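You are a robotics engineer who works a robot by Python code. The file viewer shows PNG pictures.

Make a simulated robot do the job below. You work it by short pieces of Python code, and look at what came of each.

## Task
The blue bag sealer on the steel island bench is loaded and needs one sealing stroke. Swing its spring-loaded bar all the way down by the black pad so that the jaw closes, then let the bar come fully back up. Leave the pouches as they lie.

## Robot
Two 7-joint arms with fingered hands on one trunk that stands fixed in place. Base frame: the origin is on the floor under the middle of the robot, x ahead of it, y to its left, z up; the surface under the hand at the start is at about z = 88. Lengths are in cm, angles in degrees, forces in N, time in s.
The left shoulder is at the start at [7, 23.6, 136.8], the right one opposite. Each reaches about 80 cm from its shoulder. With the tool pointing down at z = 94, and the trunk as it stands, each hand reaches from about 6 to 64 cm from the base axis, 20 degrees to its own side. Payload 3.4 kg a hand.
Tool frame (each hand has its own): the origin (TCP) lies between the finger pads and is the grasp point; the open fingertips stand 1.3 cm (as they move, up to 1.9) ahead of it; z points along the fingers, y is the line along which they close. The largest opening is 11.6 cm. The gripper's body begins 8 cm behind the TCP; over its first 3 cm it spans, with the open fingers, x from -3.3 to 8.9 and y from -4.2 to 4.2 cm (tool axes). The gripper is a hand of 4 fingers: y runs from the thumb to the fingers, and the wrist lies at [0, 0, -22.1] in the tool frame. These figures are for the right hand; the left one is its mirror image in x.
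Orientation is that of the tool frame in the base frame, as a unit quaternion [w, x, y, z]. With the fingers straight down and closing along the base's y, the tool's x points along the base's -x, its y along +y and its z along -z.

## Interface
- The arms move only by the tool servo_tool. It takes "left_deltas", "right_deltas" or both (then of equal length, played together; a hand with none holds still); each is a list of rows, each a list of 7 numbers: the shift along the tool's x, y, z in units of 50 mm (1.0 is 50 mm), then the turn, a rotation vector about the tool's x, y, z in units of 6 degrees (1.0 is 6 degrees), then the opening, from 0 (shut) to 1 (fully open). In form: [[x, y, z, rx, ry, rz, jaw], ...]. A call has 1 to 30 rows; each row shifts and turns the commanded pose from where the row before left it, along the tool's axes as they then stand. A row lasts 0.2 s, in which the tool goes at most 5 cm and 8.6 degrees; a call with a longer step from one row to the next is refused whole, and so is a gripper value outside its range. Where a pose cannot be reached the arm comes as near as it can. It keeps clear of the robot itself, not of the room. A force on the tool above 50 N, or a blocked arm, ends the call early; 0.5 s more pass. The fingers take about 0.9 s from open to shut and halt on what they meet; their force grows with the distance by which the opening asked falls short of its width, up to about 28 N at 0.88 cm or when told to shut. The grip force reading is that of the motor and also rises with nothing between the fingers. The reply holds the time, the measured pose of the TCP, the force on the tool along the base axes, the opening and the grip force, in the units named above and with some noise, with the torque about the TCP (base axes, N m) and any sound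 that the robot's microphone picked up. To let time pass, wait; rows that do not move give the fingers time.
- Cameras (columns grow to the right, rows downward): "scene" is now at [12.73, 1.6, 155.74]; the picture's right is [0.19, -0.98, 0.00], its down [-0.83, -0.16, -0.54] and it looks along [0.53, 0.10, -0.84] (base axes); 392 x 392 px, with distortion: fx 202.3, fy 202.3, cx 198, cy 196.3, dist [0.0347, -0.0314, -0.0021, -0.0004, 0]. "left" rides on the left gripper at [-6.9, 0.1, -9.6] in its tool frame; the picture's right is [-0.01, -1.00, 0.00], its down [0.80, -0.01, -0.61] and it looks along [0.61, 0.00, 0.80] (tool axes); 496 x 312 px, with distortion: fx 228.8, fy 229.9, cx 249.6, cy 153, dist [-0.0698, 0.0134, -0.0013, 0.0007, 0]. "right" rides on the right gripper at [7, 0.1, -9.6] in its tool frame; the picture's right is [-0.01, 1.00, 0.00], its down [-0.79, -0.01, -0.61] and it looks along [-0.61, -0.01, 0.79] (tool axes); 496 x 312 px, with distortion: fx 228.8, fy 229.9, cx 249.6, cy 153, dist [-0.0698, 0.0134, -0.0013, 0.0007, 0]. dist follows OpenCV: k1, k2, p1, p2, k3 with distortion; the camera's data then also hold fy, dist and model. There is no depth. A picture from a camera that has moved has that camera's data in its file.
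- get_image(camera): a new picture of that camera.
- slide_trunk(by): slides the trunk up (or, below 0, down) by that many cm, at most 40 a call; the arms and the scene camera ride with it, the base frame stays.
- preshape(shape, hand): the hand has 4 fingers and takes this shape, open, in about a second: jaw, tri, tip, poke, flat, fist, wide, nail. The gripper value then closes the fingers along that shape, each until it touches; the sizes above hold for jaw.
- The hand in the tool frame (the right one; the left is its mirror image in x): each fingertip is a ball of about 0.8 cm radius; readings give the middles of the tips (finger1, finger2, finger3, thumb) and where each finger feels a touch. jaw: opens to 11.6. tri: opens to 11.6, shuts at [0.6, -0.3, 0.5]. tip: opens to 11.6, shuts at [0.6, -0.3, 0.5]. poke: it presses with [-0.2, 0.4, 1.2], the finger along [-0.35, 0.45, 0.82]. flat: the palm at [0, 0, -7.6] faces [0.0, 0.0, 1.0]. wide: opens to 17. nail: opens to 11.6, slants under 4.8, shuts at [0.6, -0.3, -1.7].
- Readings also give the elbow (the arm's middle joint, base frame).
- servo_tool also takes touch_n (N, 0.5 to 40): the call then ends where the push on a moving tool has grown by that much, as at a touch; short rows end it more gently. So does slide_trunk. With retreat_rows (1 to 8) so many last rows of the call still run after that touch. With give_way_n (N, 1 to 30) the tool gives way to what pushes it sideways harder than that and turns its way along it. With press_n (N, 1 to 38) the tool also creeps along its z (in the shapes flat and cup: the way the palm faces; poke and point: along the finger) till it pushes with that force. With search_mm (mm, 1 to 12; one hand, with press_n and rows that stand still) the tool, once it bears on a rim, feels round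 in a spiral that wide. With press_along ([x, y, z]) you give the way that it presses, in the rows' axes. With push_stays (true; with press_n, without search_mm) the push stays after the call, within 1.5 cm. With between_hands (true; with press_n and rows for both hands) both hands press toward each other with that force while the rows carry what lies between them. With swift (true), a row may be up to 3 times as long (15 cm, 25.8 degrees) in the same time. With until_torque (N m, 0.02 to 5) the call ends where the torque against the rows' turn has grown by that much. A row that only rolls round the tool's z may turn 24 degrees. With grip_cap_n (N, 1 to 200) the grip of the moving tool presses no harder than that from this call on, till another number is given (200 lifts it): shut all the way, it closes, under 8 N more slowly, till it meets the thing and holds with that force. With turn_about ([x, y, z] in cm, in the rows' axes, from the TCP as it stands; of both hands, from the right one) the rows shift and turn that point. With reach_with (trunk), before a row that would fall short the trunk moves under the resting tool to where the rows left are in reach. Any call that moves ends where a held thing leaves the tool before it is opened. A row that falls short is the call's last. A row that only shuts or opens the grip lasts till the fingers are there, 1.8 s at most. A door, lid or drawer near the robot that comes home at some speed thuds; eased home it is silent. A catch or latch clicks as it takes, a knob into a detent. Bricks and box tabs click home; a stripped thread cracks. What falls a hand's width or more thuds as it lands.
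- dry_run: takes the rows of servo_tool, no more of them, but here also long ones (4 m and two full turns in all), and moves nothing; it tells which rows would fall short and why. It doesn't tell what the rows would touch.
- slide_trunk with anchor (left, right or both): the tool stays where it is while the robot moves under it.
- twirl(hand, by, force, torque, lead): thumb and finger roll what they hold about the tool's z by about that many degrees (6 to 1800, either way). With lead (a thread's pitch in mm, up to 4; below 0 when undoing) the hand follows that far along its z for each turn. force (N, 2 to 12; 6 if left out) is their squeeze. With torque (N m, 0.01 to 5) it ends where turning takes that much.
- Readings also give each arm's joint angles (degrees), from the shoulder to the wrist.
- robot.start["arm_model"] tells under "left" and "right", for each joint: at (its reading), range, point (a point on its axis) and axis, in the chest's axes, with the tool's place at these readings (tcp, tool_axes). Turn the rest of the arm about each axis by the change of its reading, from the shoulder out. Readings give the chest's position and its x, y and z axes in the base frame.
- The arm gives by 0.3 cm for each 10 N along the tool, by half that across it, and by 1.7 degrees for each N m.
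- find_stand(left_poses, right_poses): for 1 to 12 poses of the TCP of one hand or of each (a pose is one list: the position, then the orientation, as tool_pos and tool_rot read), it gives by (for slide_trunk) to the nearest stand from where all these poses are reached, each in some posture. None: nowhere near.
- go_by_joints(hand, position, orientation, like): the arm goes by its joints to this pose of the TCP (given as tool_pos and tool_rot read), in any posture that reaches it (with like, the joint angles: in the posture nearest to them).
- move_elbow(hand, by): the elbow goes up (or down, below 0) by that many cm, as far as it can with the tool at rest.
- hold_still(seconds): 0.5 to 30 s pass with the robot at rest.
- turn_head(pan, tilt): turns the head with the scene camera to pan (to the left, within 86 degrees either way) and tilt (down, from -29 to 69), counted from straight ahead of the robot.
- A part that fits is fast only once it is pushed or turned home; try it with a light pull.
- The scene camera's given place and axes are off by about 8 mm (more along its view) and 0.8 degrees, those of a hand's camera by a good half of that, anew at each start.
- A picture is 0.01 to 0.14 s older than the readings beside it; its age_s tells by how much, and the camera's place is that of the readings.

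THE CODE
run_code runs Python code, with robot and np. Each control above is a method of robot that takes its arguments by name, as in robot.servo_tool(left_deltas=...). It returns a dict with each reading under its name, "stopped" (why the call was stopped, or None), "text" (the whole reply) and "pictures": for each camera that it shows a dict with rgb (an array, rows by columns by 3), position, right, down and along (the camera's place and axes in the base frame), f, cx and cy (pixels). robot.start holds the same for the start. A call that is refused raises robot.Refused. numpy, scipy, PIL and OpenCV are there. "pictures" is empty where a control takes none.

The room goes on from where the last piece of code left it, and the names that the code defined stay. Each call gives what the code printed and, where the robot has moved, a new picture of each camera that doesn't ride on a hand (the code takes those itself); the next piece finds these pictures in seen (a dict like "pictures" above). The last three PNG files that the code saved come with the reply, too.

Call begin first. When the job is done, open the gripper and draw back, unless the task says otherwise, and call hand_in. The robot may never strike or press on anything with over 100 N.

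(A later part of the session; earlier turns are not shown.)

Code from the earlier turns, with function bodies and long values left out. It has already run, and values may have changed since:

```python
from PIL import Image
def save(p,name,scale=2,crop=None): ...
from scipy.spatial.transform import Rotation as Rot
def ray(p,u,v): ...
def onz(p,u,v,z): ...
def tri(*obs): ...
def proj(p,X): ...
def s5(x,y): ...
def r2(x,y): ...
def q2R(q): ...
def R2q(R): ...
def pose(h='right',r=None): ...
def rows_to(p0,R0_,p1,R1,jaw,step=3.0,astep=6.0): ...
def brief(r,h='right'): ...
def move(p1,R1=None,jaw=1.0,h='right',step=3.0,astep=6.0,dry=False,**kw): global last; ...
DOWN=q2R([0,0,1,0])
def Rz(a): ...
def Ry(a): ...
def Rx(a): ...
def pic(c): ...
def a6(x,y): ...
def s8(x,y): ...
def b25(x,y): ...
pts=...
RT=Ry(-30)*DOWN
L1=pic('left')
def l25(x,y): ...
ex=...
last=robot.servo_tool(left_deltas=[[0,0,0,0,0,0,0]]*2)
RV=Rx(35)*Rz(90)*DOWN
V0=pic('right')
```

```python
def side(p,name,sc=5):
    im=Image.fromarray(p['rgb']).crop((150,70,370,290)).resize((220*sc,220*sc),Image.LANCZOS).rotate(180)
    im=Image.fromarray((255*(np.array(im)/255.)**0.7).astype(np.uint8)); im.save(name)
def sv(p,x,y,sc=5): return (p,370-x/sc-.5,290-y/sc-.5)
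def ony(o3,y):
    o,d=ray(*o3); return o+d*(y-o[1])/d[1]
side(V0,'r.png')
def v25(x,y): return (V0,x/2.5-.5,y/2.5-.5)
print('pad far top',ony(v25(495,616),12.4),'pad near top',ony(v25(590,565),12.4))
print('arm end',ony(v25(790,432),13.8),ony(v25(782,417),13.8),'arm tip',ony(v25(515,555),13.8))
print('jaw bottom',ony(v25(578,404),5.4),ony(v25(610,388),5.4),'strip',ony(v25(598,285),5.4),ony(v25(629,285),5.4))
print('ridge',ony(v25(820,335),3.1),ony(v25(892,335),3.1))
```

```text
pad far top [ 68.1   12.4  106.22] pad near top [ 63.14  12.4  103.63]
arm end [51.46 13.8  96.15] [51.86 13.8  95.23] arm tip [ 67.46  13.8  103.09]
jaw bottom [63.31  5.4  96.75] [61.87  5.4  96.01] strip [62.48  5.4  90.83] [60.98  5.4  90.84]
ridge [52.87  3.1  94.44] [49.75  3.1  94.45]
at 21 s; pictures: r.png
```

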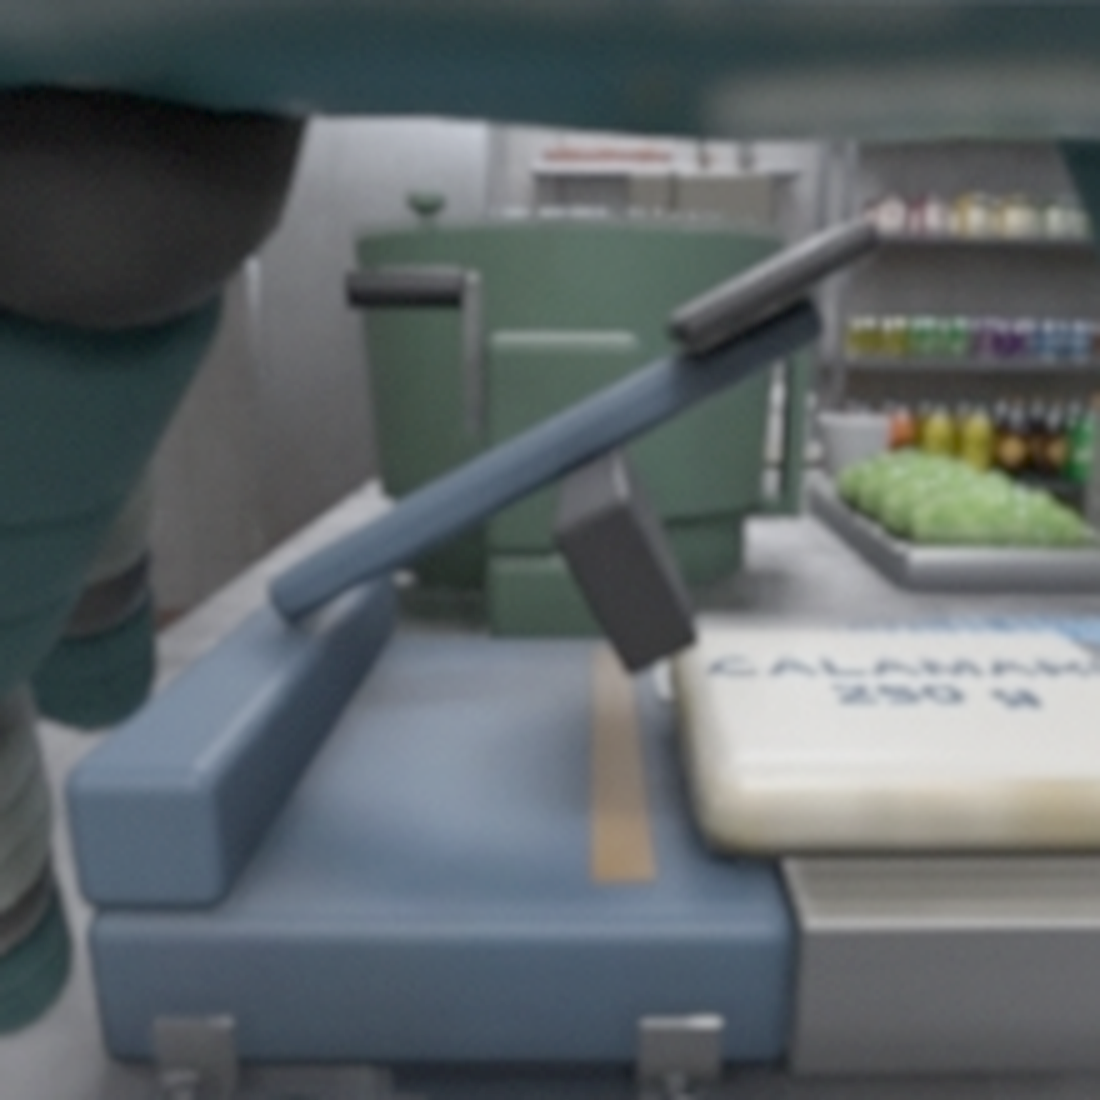

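```python
H=np.array([51.5,15.3,95.3])
off=RT.apply([1.9,0,0.33])
ball0=np.array([65.5,15.3,105.1])
def tcp_at(a,b0=None):
    b0=ball0 if b0 is None else b0
    return H+Ry(a).apply(b0-H)-off
n=np.array([-0.47,0,0.88])
pre=tcp_at(0)+3*n
print(pre,tcp_at(0),tcp_at(28.5),tcp_at(33))
p0,Rc=pose('left')
rows=rows_to(p0,Rc,pre,RT,0.0)
pp=pre
for a in range(0,36,3):
    rows+=rows_to(pp,RT,tcp_at(a),RT,0.0,step=4);pp=tcp_at(a)
r=robot.dry_run(left_deltas=rows);print(r['text'])
if 'every row is in reach' in r['text']:
    move(pre,RT,0.0,h='left',step=1.5)
    save(pic('left'),'l.png',2); side(pic('right'),'r.png')
```

```text
[ 65.57  15.3  108.98] [ 66.98  15.3  106.34] [69.96 15.3  98.47] [70.06 15.3  97.13]
left hand would fall short: row 4, 5, 6, 7, 8, 9, 11, 13, 14, 16 (row 4: joint 1, 2 at its end (1 is at the shoulder); short by 0.7 cm and 0.0 degrees; another posture of the arm reaches the last pose; with reach_with the robot looks for a place from which the rows are in reach)
left fingertips at the last pose, as now bent (base frame): [[71.9, 16.0, 97.8], [68.6, 15.8, 95.9], [68.6, 14.8, 95.9], [71.9, 15.0, 97.8]]
at 21 s; pictures: scene
```

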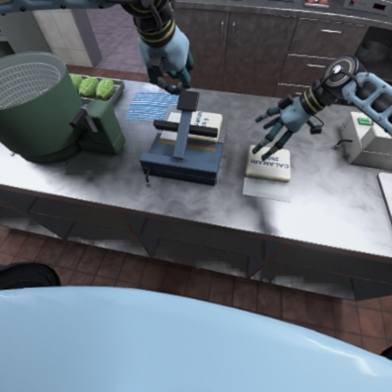

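```python
from scipy.optimize import least_squares
M=robot.start['arm_model']['left'];print(M)
def fk(q,r=None):
    r=r or last
    C=np.array(r['chest position']);CA=np.array(r['chest axes']).T
    Rm=np.eye(3);t=np.zeros(3);P_=[]
    for i in range(7):
        p=np.array(M['point'][i]);P_.append(C+CA@(Rm@p+t))
        Ri=Rot.from_rotvec(np.array(M['axis'][i])*np.radians(q[i]-M['at'][i])).as_matrix()
        t=Rm@(p-Ri@p)+t;Rm=Rm@Ri
    return C+CA@(Rm@np.array(M['tcp'])+t),Rot.from_matrix(CA@Rm@np.array(M['tool_axes']).T),np.array(P_)
q=last['left_joint angles'];print(q,fk(q)[0],R2q(fk(q)[1]),fk(q)[2][3])
lo,hi=np.array(M['range']).T
def ik(p,R,q0):
    def f(q):
        a,b,_=fk(q);return np.r_[a-p,np.degrees((b*R.inv()).as_rotvec())*.5,1e-4*(q-q0)]
    s=least_squares(f,np.clip(q0,lo+1,hi-1),bounds=(lo,hi));return s.x,np.linalg.norm(s.fun[:6])
rng=np.random.default_rng(0)
for nm,p in [('now',pose('left')[0]),('pre',pre),('end',tcp_at(30))]:
    print(nm);sol=[]
    for k in range(25):
        x,e=ik(p,RT,rng.uniform(lo,hi))
        if e<.05: sol.append(x)
    for x in sorted(sol,key=lambda x:x[0]): print(np.round(x),fk(x)[2][3],round(min((x-lo).min(),(hi-x).min())))
```

```text
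{'at': [-4.27, 120.31, 17.17, 124.0, -58.44, 82.49, -52.31], 'range': [[-66.0, 170.0], [-23.0, 147.0], [-147.0, 147.0], [2.0, 144.0], [-164.0, 164.0], [-115.0, 115.0], [-172.0, 172.0]], 'point': [[6.69, 16.8, 0.04], [6.69, 23.49, 0.05], [6.99, 30.57, 4.18], [10.47, 46.66, 14.36], [19.74, 42.58, 14.61], [35.94, 30.08, 11.96], [35.96, 30.08, 6.46]], 'axis': [[0.0, -1.0, -0.0009], [0.9974, 0.0001, -0.0722], [-0.0364, -0.8629, -0.5041], [0.2349, 0.4829, -0.8436], [-0.7849, 0.6061, 0.1284], [0.6115, 0.7913, 0.0028], [-0.0035, -0.0008, 1.0]], 'slides': [False, False, False, False, False, False, False], 'tcp': [36.02, 30.09, -10.18], 'tool_axes': [[-1.0, 0.0002, -0.0035], [0.0002, 1.0, 0.0008], [0.0035, 0.0008, -1.0]]}
[-43.4, 143.7, 57.1, 102.7, -81.1, 65.2, -29.5] [ 55.44  14.95 116.21] [np.float64(0.2586262245152794), np.float64(0.0006001363939679311), np.float64(0.9659767844053156), np.float64(0.0009837780477524355)] [ 24.26  37.67 138.05]
now
[-66. 138.  84. 102.  84. -81. 150.] [ 27.35  39.72 130.83] 0
[-45. 143.  58. 102. -82.  66. -30.] [ 24.53  37.78 137.65] 4
[-42. 145.  55. 102. -80.  63. -30.] [ 24.11  37.28 138.55] 2
[-40. 146.  52. 102. 103. -61. 149.] [ 23.74  36.79 139.31] 1
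[  69.   25.  -38.  102. -134.  115.  -46.] [ 31.54  33.52 114.91] 0
[  82.   36.  -56.  102. -119.  104.  -37.] [ 30.55  37.48 120.24] 11
[  95.   41.  -73.  102. -108.   94.  -33.] [ 29.3   39.24 124.92] 21
[113.  42. -95. 102. -97.  82. -30.] [ 27.4   39.73 130.66] 33
[ 123.   41. -107.  102.  -91.   75.  -29.] [ 26.27  39.28 133.6 ] 40
[ 127.   40. -111.  102.  -88.   72.  -29.] [ 25.75  38.93 134.87] 36
[ 137.   36. -124.  102.  -80.   64.  -30.] [ 24.26  37.47 138.22] 23
[ 140.   34. -128.  102.  102.  -62.  149.] [ 23.82  36.9  139.14] 19
[ 153.   21. -147.  102.  122.  -47.  142.] [ 20.89  31.75 144.29] 0
pre
[  56.   -5.   -9.   78.   -0. -104.  100.] [ 31.17  20.68 109.29] 11
[  56.   -5.   -9.   78.    0. -104.  100.] [ 31.18  20.77 109.29] 11
[ 57. -23.  12.  78. 154. 100. -96.] [ 29.75  13.3  110.46] 0
[  65.   16.  -36.   78. -148.   99.  -60.] [ 32.19  29.33 112.81] 16
[  67.   18.  -40.   78. -145.   97.  -58.] [ 32.24  30.12 113.5 ] 18
[ 78.  27. -60.  78.  53. -88. 131.] [ 32.24  33.6  118.21] 27
[ 91.  31. -80.  78.  67. -79. 137.] [ 31.89  35.06 122.9 ] 35
[  98.   31.  -91.   78. -106.   74.  -41.] [ 31.59  35.24 125.44] 41
[101.  31. -96.  78.  77. -71. 139.] [ 31.42  35.16 126.68] 33
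[103.  31. -99.  78.  79. -70. 140.] [ 31.31  35.08 127.42] 32
[ 107.   30. -105.   78.  -97.   67.  -40.] [ 31.09  34.82 128.82] 42
[ 110.   30. -109.   78.   86.  -65.  140.] [ 30.93  34.56 129.76] 32
[ 112.   29. -113.   78.  -91.   63.  -39.] [ 30.77  34.28 130.61] 34
[ 126.   20. -136.   78.  108.  -49.  138.] [ 29.56  31.08 135.78] 11
end
[ 53.  -8.  -4.  60.  -6. -83.  97.] [ 30.19  19.38 107.9 ] 15
[ 53. -14.   7.  60. 164.  82. -88.] [ 29.83  16.91 108.25] 0
[ 53.  -6.  -7.  60.  -3. -84.  99.] [ 30.3   20.09 107.9 ] 17
[ 53. -17.  11.  60. 160.  82. -91.] [ 29.71  15.98 108.52] 4
[ 53. -18.  12.  60. -21. -81.  89.] [ 29.69  15.76 108.61] 5
[ 54. -21.  19.  60. -27. -80.  85.] [ 29.52  14.28 109.26] 2
[ 55.   1. -19.  60.   9. -83. 106.] [ 30.83  23.14 108.39] 24
[ 55. -23.  22.  60. 150.  79. -96.] [ 29.46  13.72 109.57] 0
[ 55. -23.  22.  60. -30. -79.  84.] [ 29.46  13.72 109.57] 0
[ 55. -23.  22.  60. -30. -79.  84.] [ 29.46  13.72 109.57] 0
[ 69.  19. -60.  60.  44. -74. 125.] [ 32.42  29.98 113.93] 41
[ 100.   19. -120.   60.  -90.   49.  -44.] [ 33.49  29.96 125.39] 27
[ 103.   18. -125.   60.  -85.   47.  -44.] [ 33.49  29.42 126.3 ] 22
[ 106.   15. -132.   60.  102.  -43.  135.] [ 33.46  28.49 127.51] 15
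[ 108.   13. -137.   60.  -73.   41.  -45.] [ 33.42  27.76 128.29] 10
at 21 s; pictures: none, as the robot has not moved
```

```python
def sweep(q0,q1):
    for s in np.linspace(0,1,11):
        qq=np.array(q0)*(1-s)+np.array(q1)*s
        a,b,Pj=fk(qq);print(round(s,1),'tcp',a,'z',b.apply([0,0,1]),'elbow',Pj[3],'wrist',Pj[5])
for p in [[55.9,15.2,116.1],[48,18,122],[42,22,124]]:
    qa,e=ik(np.array(p),RT,np.array(q));qb,e2=ik(np.array(p),RT,np.array([123,41,-107,102,-91,75,-29.]))
    print(p,qa,e,qb,e2);sweep(qa,qb)
Sx=pic('scene');save(Sx,'s.png',3)
print('spinner rim',ony(sv(V0,570,225),50),ony(sv(V0,425,195),55),'crank',ony(sv(V0,350,285),42))
```

```text
[55.9, 15.2, 116.1] [-43.9  143.68  56.97 101.8  -81.16  64.88 -30.23] 5.352996486578745e-08 [ 123.12   41.06 -106.8   101.8   -90.74   75.02  -29.48] 2.654915909811636e-08
0.0 tcp [ 55.9  15.2 116.1] z [ 0.5   0.   -0.87] elbow [ 24.4   37.68 137.89] wrist [ 44.83  15.21 135.27]
0.1 tcp [ 56.57  29.42 121.15] z [ 0.56  0.16 -0.81] elbow [ 18.15  42.   139.01] wrist [ 44.09  25.99 139.12]
0.2 tcp [ 53.79  40.83 123.05] z [ 0.57  0.22 -0.79] elbow [ 12.48  45.67 137.29] wrist [ 41.21  36.03 140.63]
0.3 tcp [ 50.62  47.7  121.13] z [ 0.56  0.18 -0.81] elbow [  8.64  48.46 133.34] wrist [ 38.21  43.72 139.02]
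0.4 tcp [ 49.41  49.26 116.93] z [ 0.56  0.06 -0.83] elbow [  7.44  50.2  128.33] wrist [ 37.04  47.87 135.24]
0.5 tcp [ 50.65  45.86 112.9 ] z [ 0.55 -0.09 -0.83] elbow [  9.04  50.8  123.7 ] wrist [ 38.44  47.93 131.26]
0.6 tcp [ 53.14  38.82 110.83] z [ 0.52 -0.24 -0.82] elbow [ 12.87  50.26 120.77] wrist [ 41.59  44.14 128.95]
0.7 tcp [ 55.2   30.17 110.93] z [ 0.47 -0.33 -0.82] elbow [ 17.79  48.66 120.4 ] wrist [ 44.78  37.45 129.06]
0.8 tcp [ 55.95  22.15 112.28] z [ 0.43 -0.32 -0.84] elbow [ 22.43  46.17 122.8 ] wrist [ 46.49  29.31 130.97]
0.9 tcp [ 55.81  16.74 113.93] z [ 0.43 -0.21 -0.88] elbow [ 25.54  42.98 127.52] wrist [ 46.26  21.39 133.36]
1.0 tcp [ 55.9  15.2 116.1] z [ 0.5   0.   -0.87] elbow [ 26.23  39.31 133.63] wrist [ 44.83  15.21 135.27]
[48, 18, 122] [-31.18 131.62  60.2  115.02 -75.8   75.66 -30.06] 7.118673072382308e-07 [ 133.02   52.25 -101.75  115.02  -83.42   85.34  -28.27] 6.596845833721687e-07
0.0 tcp [ 48.  18. 122.] z [ 0.5   0.   -0.87] elbow [ 18.59  42.21 138.47] wrist [ 36.93  18.01 141.17]
0.1 tcp [ 48.09  27.3  124.61] z [ 0.54  0.08 -0.84] elbow [ 13.29  45.07 137.83] wrist [ 36.05  25.49 143.1 ]
0.2 tcp [ 46.73  34.39 125.33] z [ 0.56  0.09 -0.82] elbow [  9.16  47.47 135.25] wrist [ 34.34  32.43 143.57]
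0.3 tcp [ 45.49  38.37 124.18] z [ 0.57  0.03 -0.82] elbow [  6.9   49.28 131.44] wrist [ 32.92  37.76 142.4 ]
0.4 tcp [ 45.31  38.96 122.16] z [ 0.57 -0.08 -0.82] elbow [  6.82  50.41 127.4 ] wrist [ 32.7   40.71 140.27]
0.5 tcp [ 46.18  36.49 120.44] z [ 0.56 -0.2  -0.81] elbow [  8.76  50.79 124.12] wrist [ 33.87  40.9  138.3 ]
0.6 tcp [ 47.39  31.88 119.7 ] z [ 0.52 -0.3  -0.8 ] elbow [ 12.1   50.44 122.45] wrist [ 35.81  38.45 137.38]
0.7 tcp [ 48.17  26.4  119.86] z [ 0.48 -0.34 -0.81] elbow [ 15.94  49.41 122.84] wrist [ 37.55  33.93 137.77]
0.8 tcp [ 48.27  21.47 120.42] z [ 0.45 -0.31 -0.84] elbow [ 19.29  47.8  125.32] wrist [ 38.31  28.28 138.99]
0.9 tcp [ 48.03  18.37 121.03] z [ 0.46 -0.19 -0.87] elbow [ 21.27  45.73 129.48] wrist [ 37.95  22.6  140.28]
1.0 tcp [ 48.  18. 122.] z [ 0.5   0.   -0.87] elbow [ 21.26  43.32 134.59] wrist [ 36.93  18.01 141.17]
[42, 22, 124] [-23.93 118.05  63.14 124.78 -73.51  85.52 -31.71] 1.4461766838414728e-06 [138.39  64.45 -97.54 124.78 -78.38  92.91 -29.87] 1.2372524094784962e-06
0.0 tcp [ 42.  22. 124.] z [ 0.5   0.   -0.87] elbow [ 14.32  46.35 135.38] wrist [ 30.93  22.01 143.17]
0.1 tcp [ 41.73  27.39 124.95] z [ 0.52  0.04 -0.85] elbow [ 10.61  47.84 134.21] wrist [ 30.18  26.54 143.82]
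0.2 tcp [ 41.06  31.28 125.04] z [ 0.53  0.03 -0.85] elbow [  8.01  49.09 131.91] wrist [ 29.26  30.73 143.77]
0.3 tcp [ 40.58  33.29 124.42] z [ 0.54 -0.03 -0.84] elbow [  6.83  50.02 129.07] wrist [ 28.65  33.97 143.06]
0.4 tcp [ 40.6   33.39 123.52] z [ 0.54 -0.11 -0.84] elbow [  7.13  50.6  126.31] wrist [ 28.66  35.79 142.02]
0.5 tcp [ 41.04  31.84 122.83] z [ 0.53 -0.19 -0.83] elbow [  8.69  50.78 124.27] wrist [ 29.32  36.   141.15]
0.6 tcp [ 41.59  29.19 122.57] z [ 0.51 -0.25 -0.82] elbow [ 11.06  50.59 123.39] wrist [ 30.3   34.62 140.82]
0.7 tcp [ 41.96  26.14 122.68] z [ 0.49 -0.26 -0.83] elbow [ 13.65  50.04 123.93] wrist [ 31.17  31.97 141.12]
0.8 tcp [ 42.06  23.47 122.99] z [ 0.47 -0.23 -0.85] elbow [ 15.82  49.19 125.85] wrist [ 31.58  28.54 141.81]
0.9 tcp [ 42.02  21.91 123.37] z [ 0.48 -0.14 -0.87] elbow [ 17.01  48.11 128.89] wrist [ 31.44  25.   142.57]
1.0 tcp [ 42.  22. 124.] z [ 0.5   0.   -0.87] elbow [ 16.82  46.86 132.58] wrist [ 30.93  22.01 143.17]
spinner rim [ 59.92  50.   108.63] [ 51.06  55.   110.77] crank [ 48.77  42.   105.28]
at 21 s; pictures: s.png
```

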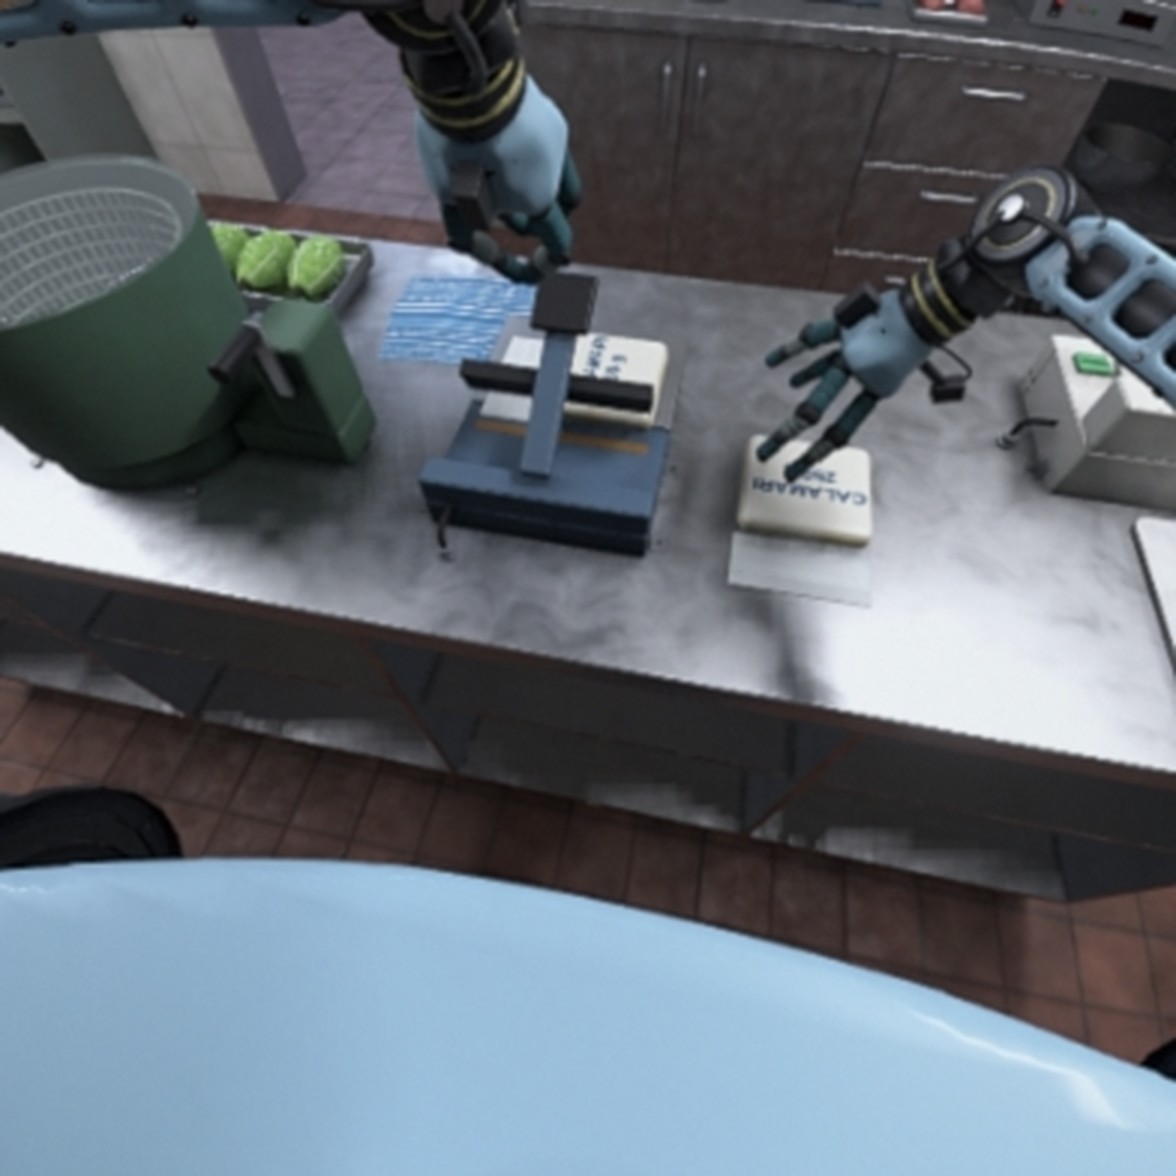

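```python
move([42,22,124],RT,0.0,h='left')
last=robot.go_by_joints(hand='left',position=[42,22,124],orientation=[float(v) for v in R2q(RT)],like=[132,64,-91,125,-83,98,-30]);brief(last,'left')
p0,Rc=pose('left')
rows=rows_to(p0,Rc,pre,RT,0.0)
pp=pre
for a in range(0,36,3):
    rows+=rows_to(pp,RT,tcp_at(a),RT,0.0,step=4);pp=tcp_at(a)
r=robot.dry_run(left_deltas=rows);print(r['text'])
```

```text
t 23.8 stop None pos [42.04, 22.01, 123.97] rot [0.259, 0.001, 0.966, 0.0] F [0.5, -0.3, -0.4] T [-0.01, -0.02, -0.01] w 0.0 elbow [13.71, 46.32, 136.11] J [-20.7, 119.1, 60.6, 125.1, -72.1, 84.5, -31.5]
t 27.7 stop None pos [41.92, 21.99, 124.08] rot [0.257, -0.001, 0.966, 0.001] F [-0.3, -0.3, 1.0] T [-0.01, -0.01, 0.02] w 0.0 elbow [18.13, 47.16, 130.81] J [128.4, 64.0, -85.7, 124.7, -80.0, 97.7, -28.4]
every row is in reach
left fingertips at the last pose, as now bent (base frame): [[72.1, 15.9, 97.8], [68.7, 15.7, 95.9], [68.7, 14.7, 95.9], [72.0, 14.9, 97.9]]
at 28 s; pictures: scene
```

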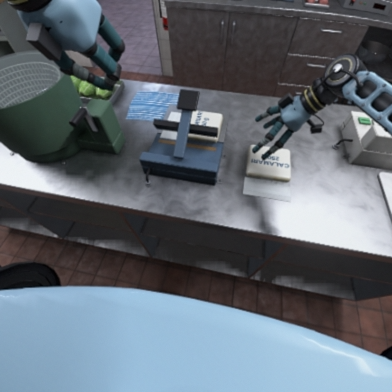

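```python
move(pre+4*n,RT,0.0,h='left',step=2.5)
move(pre,RT,0.0,h='left',step=1.0)
save(pic('left'),'l.png',2); V1=pic('right');side(V1,'r.png')
print(last['left_fingertips'])
```

```text
t 31.0 stop None pos [63.67, 15.27, 112.46] rot [0.259, -0.001, 0.966, 0.001] F [0.0, -0.6, 0.2] T [0.01, 0.02, -0.03] w 0.0 elbow [30.54, 36.23, 128.65] J [106.8, 33.5, -96.5, 83.4, -99.9, 75.1, -38.1]
t 32.4 stop None pos [65.69, 15.25, 108.96] rot [0.261, 0.002, 0.965, -0.001] F [-0.3, 1.0, -0.1] T [0.0, -0.01, -0.01] w 0.0 elbow [31.14, 35.74, 127.08] J [102.9, 31.5, -97.7, 78.9, -101.8, 70.7, -39.8]
[[-1.87, 0.67, 0.37], [1.92, 0.51, 0.35], [1.9, -0.54, 0.31], [-1.83, -0.24, 0.28]]
at 32 s; pictures: scene, l.png, r.png
```

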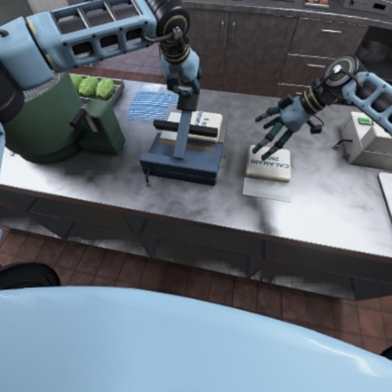

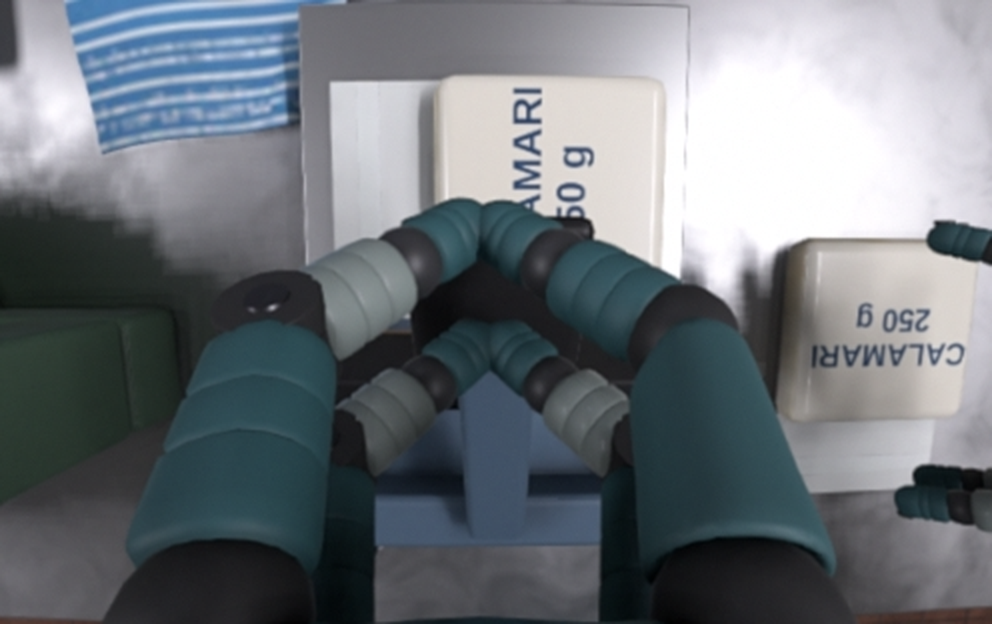

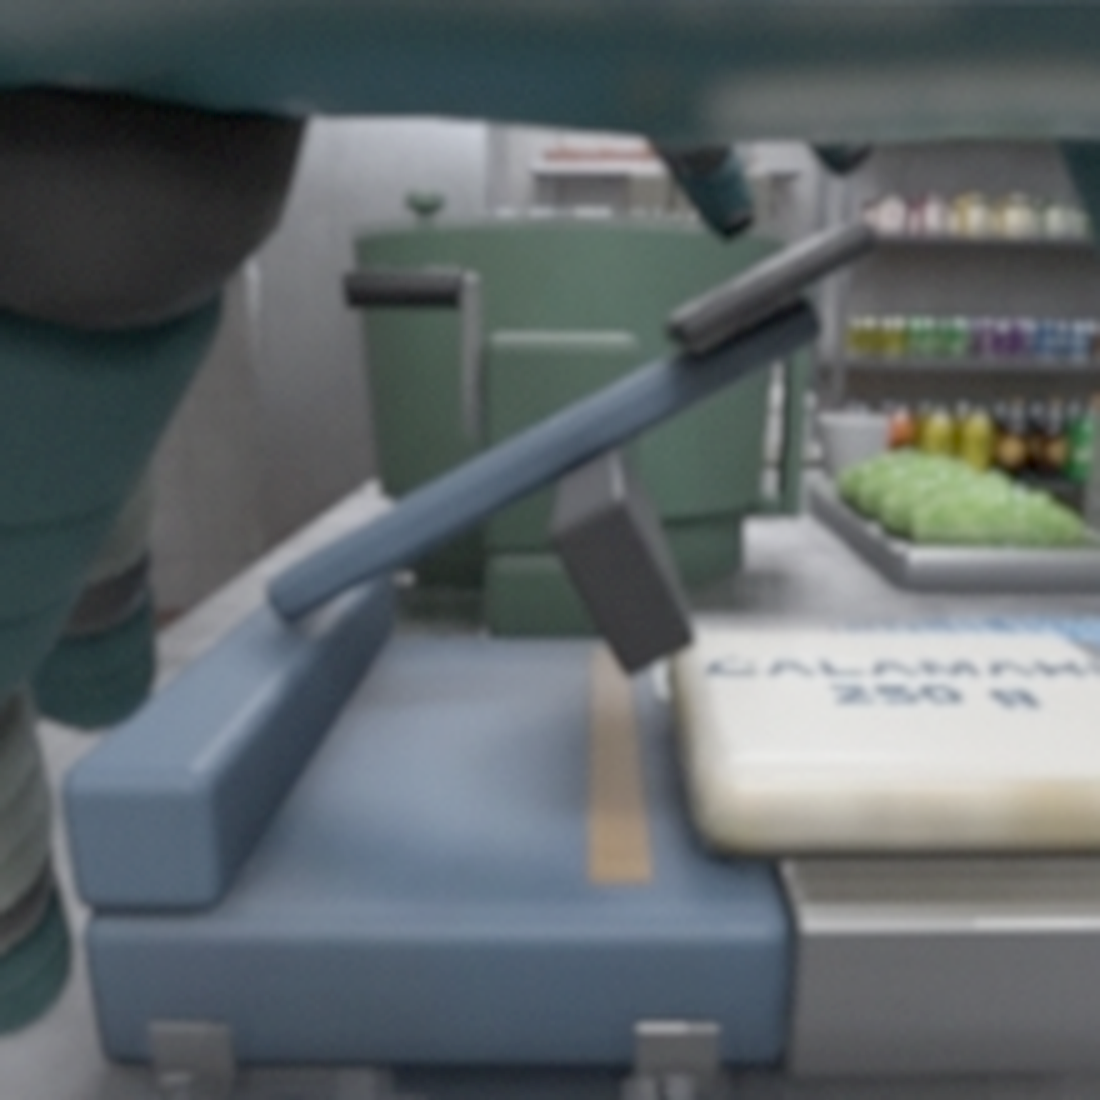

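```python
move(pre-3.6*n,RT,0.0,h='left',step=0.25,touch_n=3)
print(last['text'])
V2=pic('right');side(V2,'r.png')
```

```text
t 35.9 stop None pos [67.26, 15.3, 106.04] rot [0.26, 0.002, 0.966, -0.001] F [0.1, 0.5, 0.4] T [0.03, 0.08, 0.02] w 0.0 elbow [31.84, 34.15, 125.91] J [99.3, 29.1, -98.6, 73.8, -103.2, 67.0, -41.4]
clock: 35.9
left_tool_pos: [67.26, 15.3, 106.04]
left_tool_rot: [0.26, 0.002, 0.966, -0.001]
left_ft_force: [0.1, 0.5, 0.4]
left_torque: [0.03, 0.08, 0.02]
left_grip_width: 0.0
left_gripper_force: 27.7
left_shape: jaw
left_fingertips: [[-1.87, 0.67, 0.37], [1.92, 0.51, 0.35], [1.9, -0.54, 0.31], [-1.83, -0.24, 0.28]]
left_joint angles: [99.3, 29.1, -98.6, 73.8, -103.2, 67.0, -41.4]
left_elbow: [31.84, 34.15, 125.91]
right_tool_pos: [61.14, -7.98, 99.93]
right_tool_rot: [0.212, -0.674, 0.676, 0.209]
right_ft_force: [-0.6, -0.1, 0.0]
right_torque: [-0.04, 0.01, 0.04]
right_grip_width: 11.61
right_gripper_force: 0.0
right_shape: jaw
right_fingertips: [[1.86, 6.66, 0.51], [-1.95, 6.47, 0.47], [-1.86, -6.62, 0.45], [1.89, -6.62, 0.5]]
right_joint angles: [83.4, 25.7, -84.5, 55.1, -65.2, 72.6, 23.9]
right_elbow: [32.62, -32.75, 119.51]
left joints allow a turn about the tool's z of: [130.0, -220.0]
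trunk travel left (down, up): [-72.5, 21.5]
chest position: [0.46, 0.1, 122.13]
chest axes: [[1.0, 0.0, -0.0036], [0.0, 1.0, 0.0], [0.0036, 0.0, 1.0]]
head pan, tilt: [11.2, 57.3]
at 36 s; pictures: scene, r.png
```

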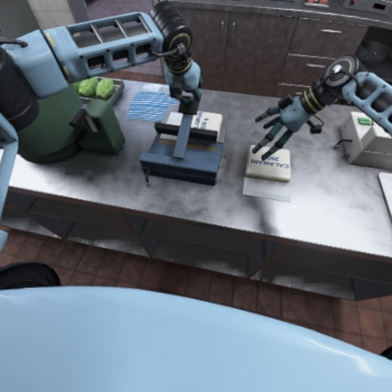

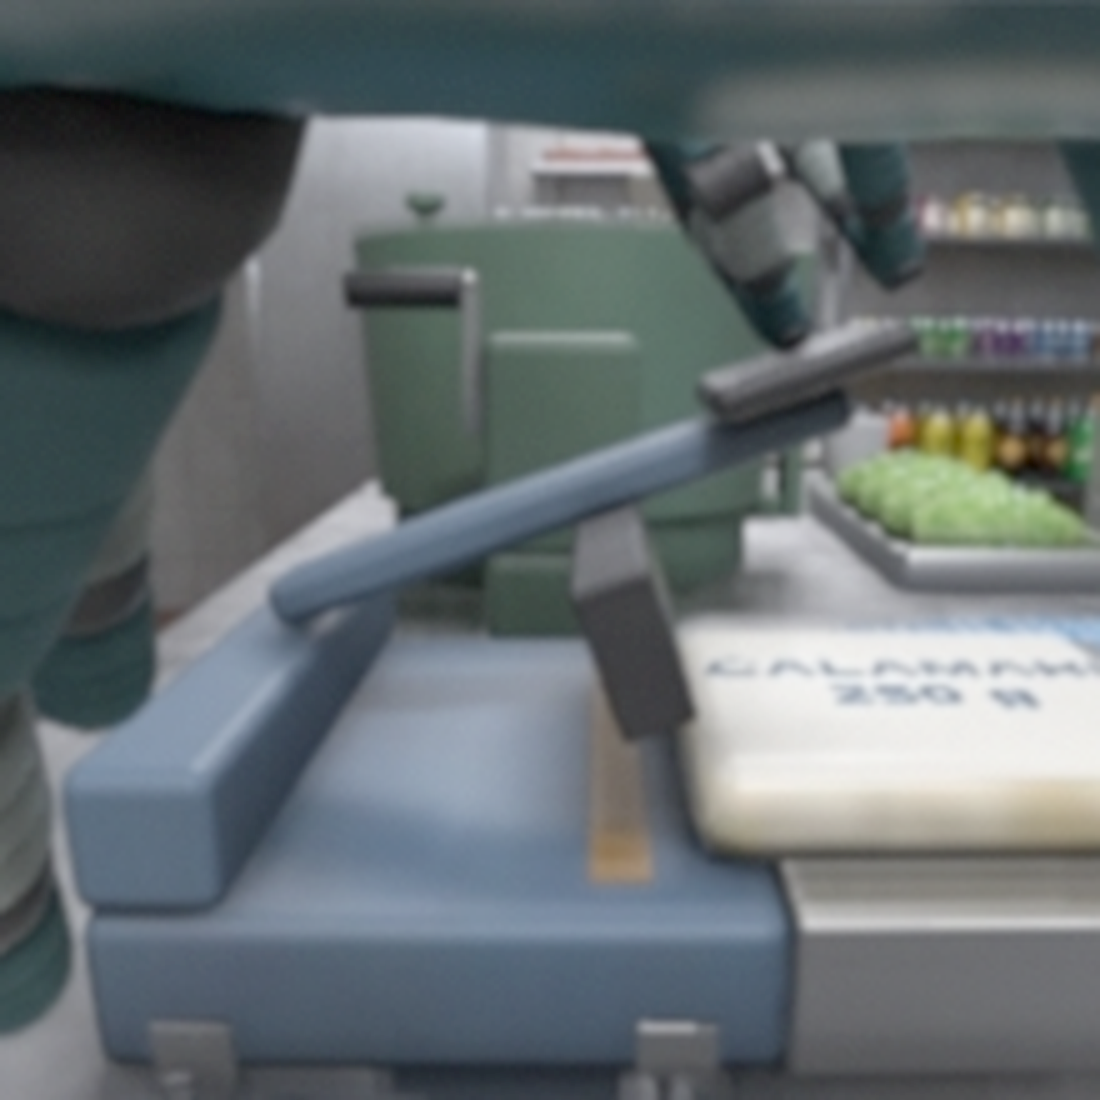

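```python
print('tip bottom seen',ony(sv(V2,790,347),15.3),'ball by arm',pose('left')[0]+off)
print('before',ony(sv(V1,738,237),15.3),np.array([65.69,15.25,108.96])+off)
def ang(a,b): d=b-a;return np.degrees(np.arctan2(d[2],d[0]))
print('bar angle',ang(ony(sv(V0,272,582),13.8),ony(sv(V0,670,358),13.8)),ang(ony(sv(V2,272,582),13.8),ony(sv(V2,700,415),13.8)))
print('hinge',ony(sv(V2,282,602),13.8))
```

```text
tip bottom seen [ 66.88  15.3  103.03] ball by arm [ 65.78  15.3  104.8 ]
before [ 65.25  15.3  106.07] [ 64.21  15.25 107.72]
bar angle 28.370978198925894 20.768399830281794
hinge [51.83 13.8  95.83]
at 36 s; pictures: none, as the robot has not moved
```

```python
H=np.array([50.85,15.3,96.8])
ball0=pose('left')[0]+off
acur=0
def arc(a1,da=1.5,extra=0,**kw):
    global last,acur
    k=int(np.ceil(abs(a1-acur)/da));As=np.linspace(acur,a1,k+1)
    rows=[[*map(float,RT.inv().apply(tcp_at(As[i+1])-tcp_at(As[i]))/5),0,0,0,0] for i in range(k)]+[[0]*7]*extra
    last=robot.servo_tool(left_deltas=rows,**kw);brief(last,'left');acur=a1
    print([l for l in last['text'].split('\n') if 'touch' in l or 'sound' in l or 'stop' in l])
arc(12,1.2,3,touch_n=8)
V3=pic('right');side(V3,'r.png')
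```

```text
t 38.7 stop None pos [68.53, 15.17, 102.81] rot [0.258, 0.001, 0.966, -0.003] F [-0.2, -0.5, 1.9] T [-0.01, 0.09, -0.01] w 0.0 elbow [32.47, 33.34, 124.12] J [95.8, 26.6, -99.5, 69.1, -104.3, 63.6, -42.5]
[]
at 39 s; pictures: scene, r.png
```

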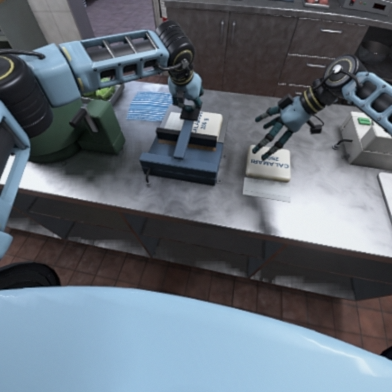

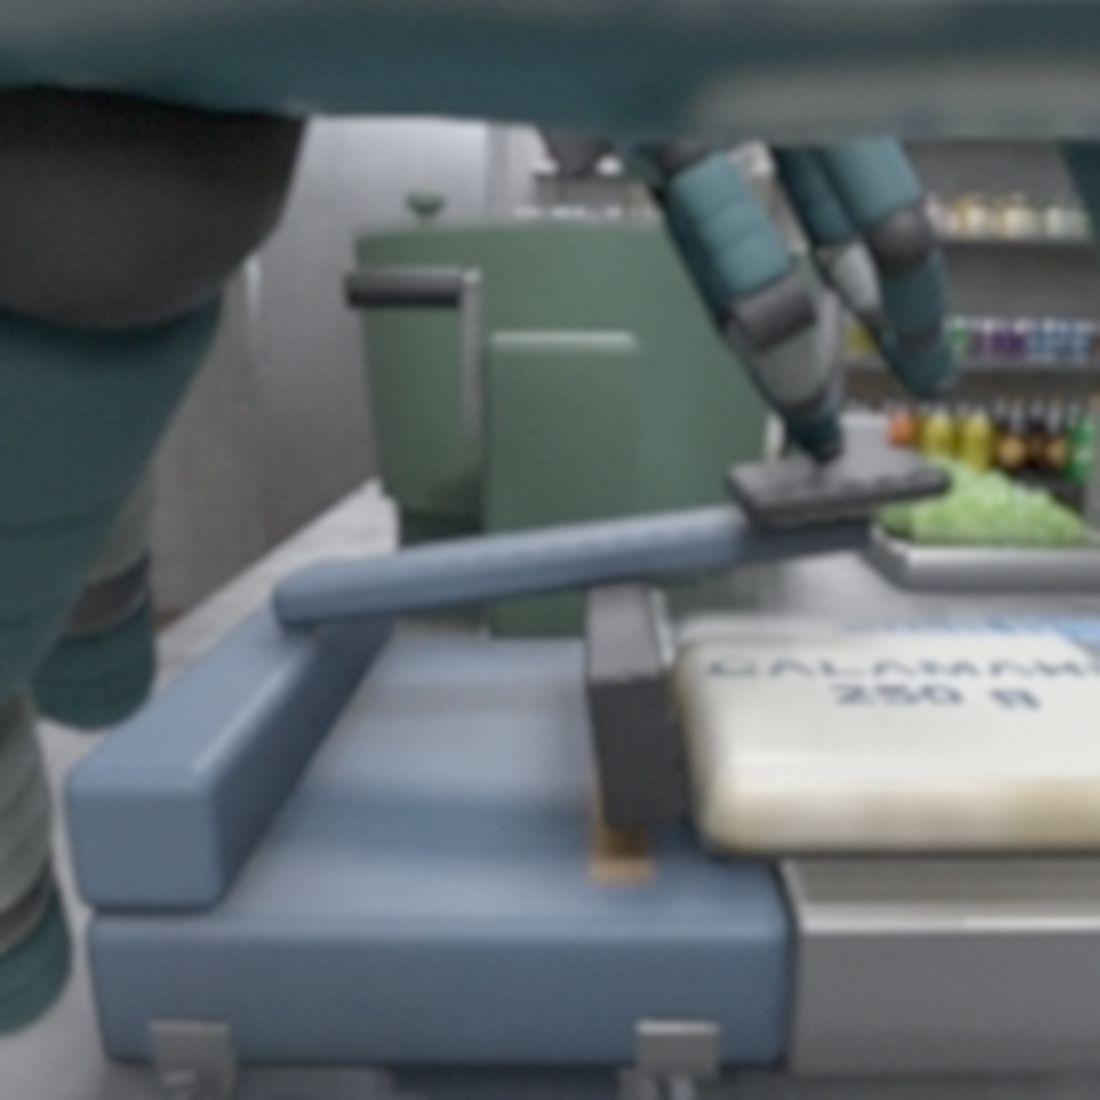

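```python
arc(24.5,0.5,0,touch_n=8)
print(last['text'])
V4=pic('right');side(V4,'r.png')
```

```text
t 43.1 stop stopped in row 19 (left hand): the force on the tool changed by as much as was asked; the commanded pose now lies on the row's line, as far along as the tool got pos [69.16, 15.07, 100.49] rot [0.258, 0.002, 0.966, -0.003] F [0.0, 0.3, 1.9] T [-0.02, 0.05, 0.01] w 0.0 elbow [32.88, 32.9, 123.06] J [93.4, 25.4, -100.0, 66.5, -105.3, 61.2, -42.9]
["stopped in row 19 (left hand): the force on the tool changed by as much as was asked; the commanded pose now lies on the row's line, as far along as the tool got"]
clock: 43.1
left_tool_pos: [69.16, 15.07, 100.49]
left_tool_rot: [0.258, 0.002, 0.966, -0.003]
left_ft_force: [0.0, 0.3, 1.9]
left_torque: [-0.02, 0.05, 0.01]
left_grip_width: 0.0
left_gripper_force: 27.6
left_shape: jaw
left_fingertips: [[-1.87, 0.67, 0.37], [1.92, 0.51, 0.35], [1.9, -0.54, 0.31], [-1.83, -0.24, 0.28]]
left_joint angles: [93.4, 25.4, -100.0, 66.5, -105.3, 61.2, -42.9]
left_elbow: [32.88, 32.9, 123.06]
right_tool_pos: [61.13, -7.99, 99.92]
right_tool_rot: [0.212, -0.674, 0.676, 0.209]
right_ft_force: [0.0, 0.9, -0.6]
right_torque: [0.01, -0.01, -0.01]
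right_grip_width: 11.61
right_gripper_force: 0.1
right_shape: jaw
right_fingertips: [[1.86, 6.66, 0.51], [-1.95, 6.47, 0.47], [-1.86, -6.62, 0.45], [1.89, -6.62, 0.5]]
right_joint angles: [83.4, 25.7, -84.5, 55.0, -65.1, 72.6, 23.8]
right_elbow: [32.62, -32.75, 119.51]
left joints allow a turn about the tool's z of: [130.0, -220.0]
trunk travel left (down, up): [-72.7, 21.3]
chest position: [0.44, 0.08, 122.12]
chest axes: [[1.0, -0.0001, -0.0034], [0.0001, 1.0, 0.0002], [0.0034, -0.0002, 1.0]]
head pan, tilt: [11.2, 57.3]
heard: thud
stopped in row 19 (left hand): the force on the tool changed by as much as was asked; the commanded pose now lies on the row's line, as far along as the tool got
at 43 s; pictures: scene, r.png
```

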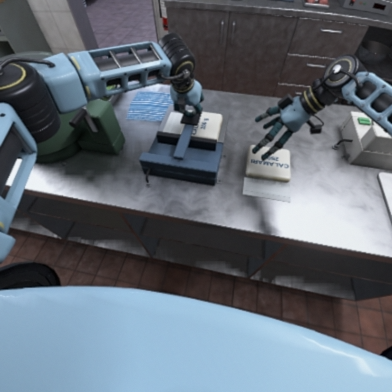

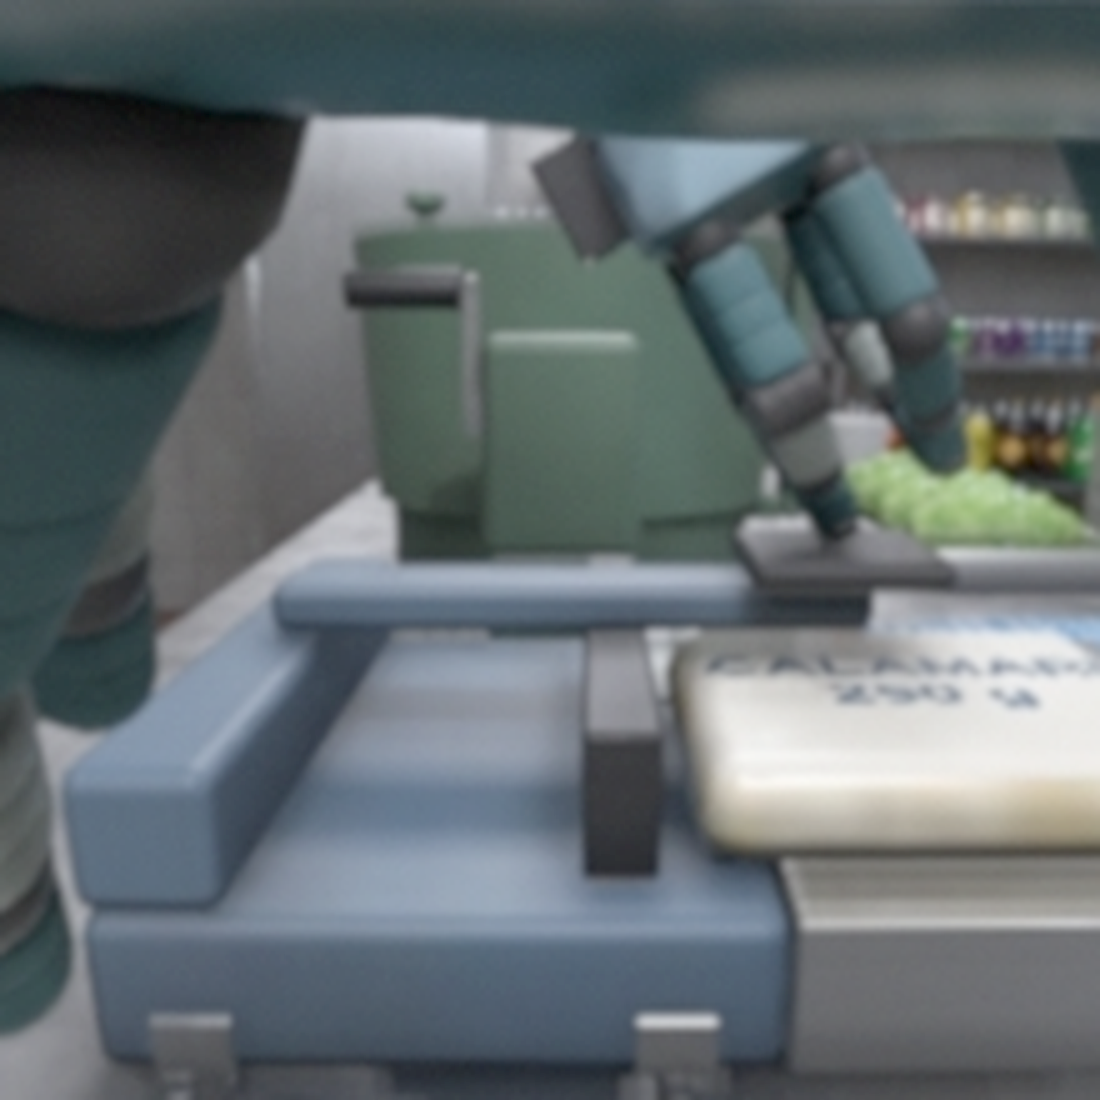

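```python
dn=[float(v) for v in RT.inv().apply([0,0,-1])]
last=robot.servo_tool(left_deltas=[[0]*7]*8,press_n=8,press_along=dn);brief(last,'left')
print(last['text'].split('head pan')[1])
V5=pic('right');side(V5,'r.png')
```

```text
t 44.9 stop None pos [69.15, 15.07, 100.48] rot [0.259, 0.002, 0.966, -0.003] F [0.8, -0.7, 7.2] T [0.01, 0.05, 0.02] w 0.0 elbow [32.88, 32.9, 123.06] J [93.3, 25.3, -100.0, 66.4, -105.4, 61.0, -43.0]
, tilt: [11.2, 57.3]
at 45 s; pictures: scene, r.png
```

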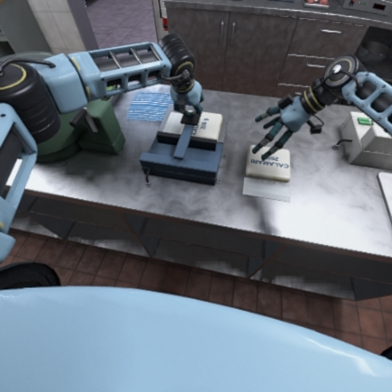

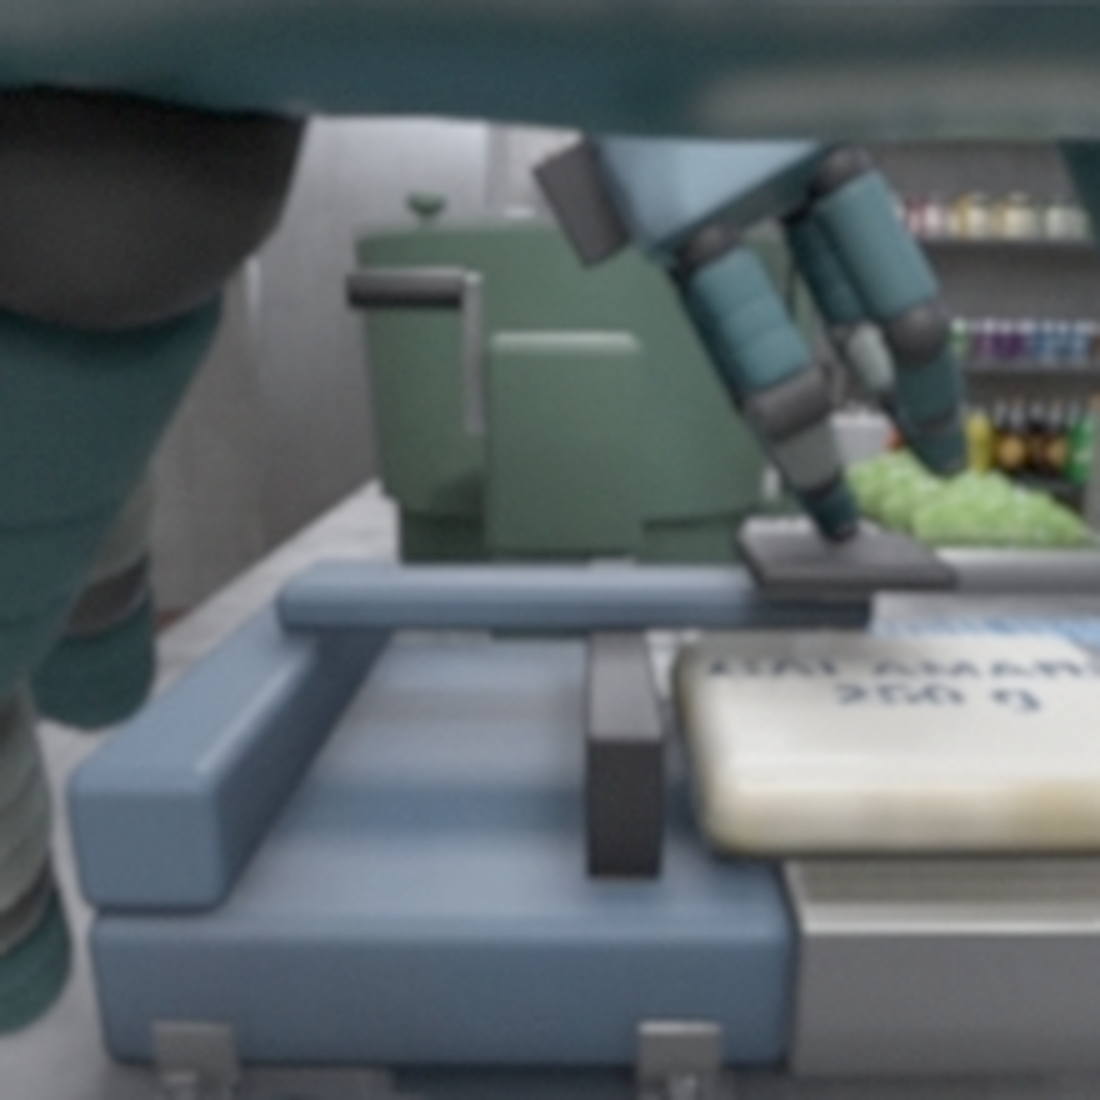

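```python
acur=20.3
arc(-15,1.3,0)
print(last['text'].split('head pan')[1])
p,_=pose('left')
move(p+6*n,RT,0.0,h='left',step=1.5)
print(last['text'].split('head pan')[1])
last=robot.hold_still(seconds=1.5)
V6=pic('right');side(V6,'r.png')
a=V0['rgb'].astype(float);b=V6['rgb'].astype(float)
ov=np.stack([a.mean(2),b.mean(2),b.mean(2)],2).astype(np.uint8)
side({'rgb':ov},'ov.png')
```

```text
t 50.9 stop None pos [64.75, 15.28, 109.47] rot [0.26, 0.003, 0.966, -0.002] F [-0.2, 1.1, 0.1] T [0.03, -0.01, 0.01] w 0.0 elbow [31.0, 36.32, 127.1] J [102.9, 33.1, -96.4, 81.8, -102.5, 72.3, -38.7]
[]
, tilt: [11.2, 57.3]
t 52.2 stop None pos [62.0, 15.36, 114.7] rot [0.26, -0.003, 0.966, -0.001] F [0.0, 0.4, 0.5] T [0.0, 0.0, 0.01] w 0.0 elbow [29.86, 37.24, 129.21] J [108.1, 35.8, -93.5, 87.1, -99.4, 79.0, -37.2]
, tilt: [11.2, 57.3]
at 54 s; pictures: scene, r.png, ov.png
```

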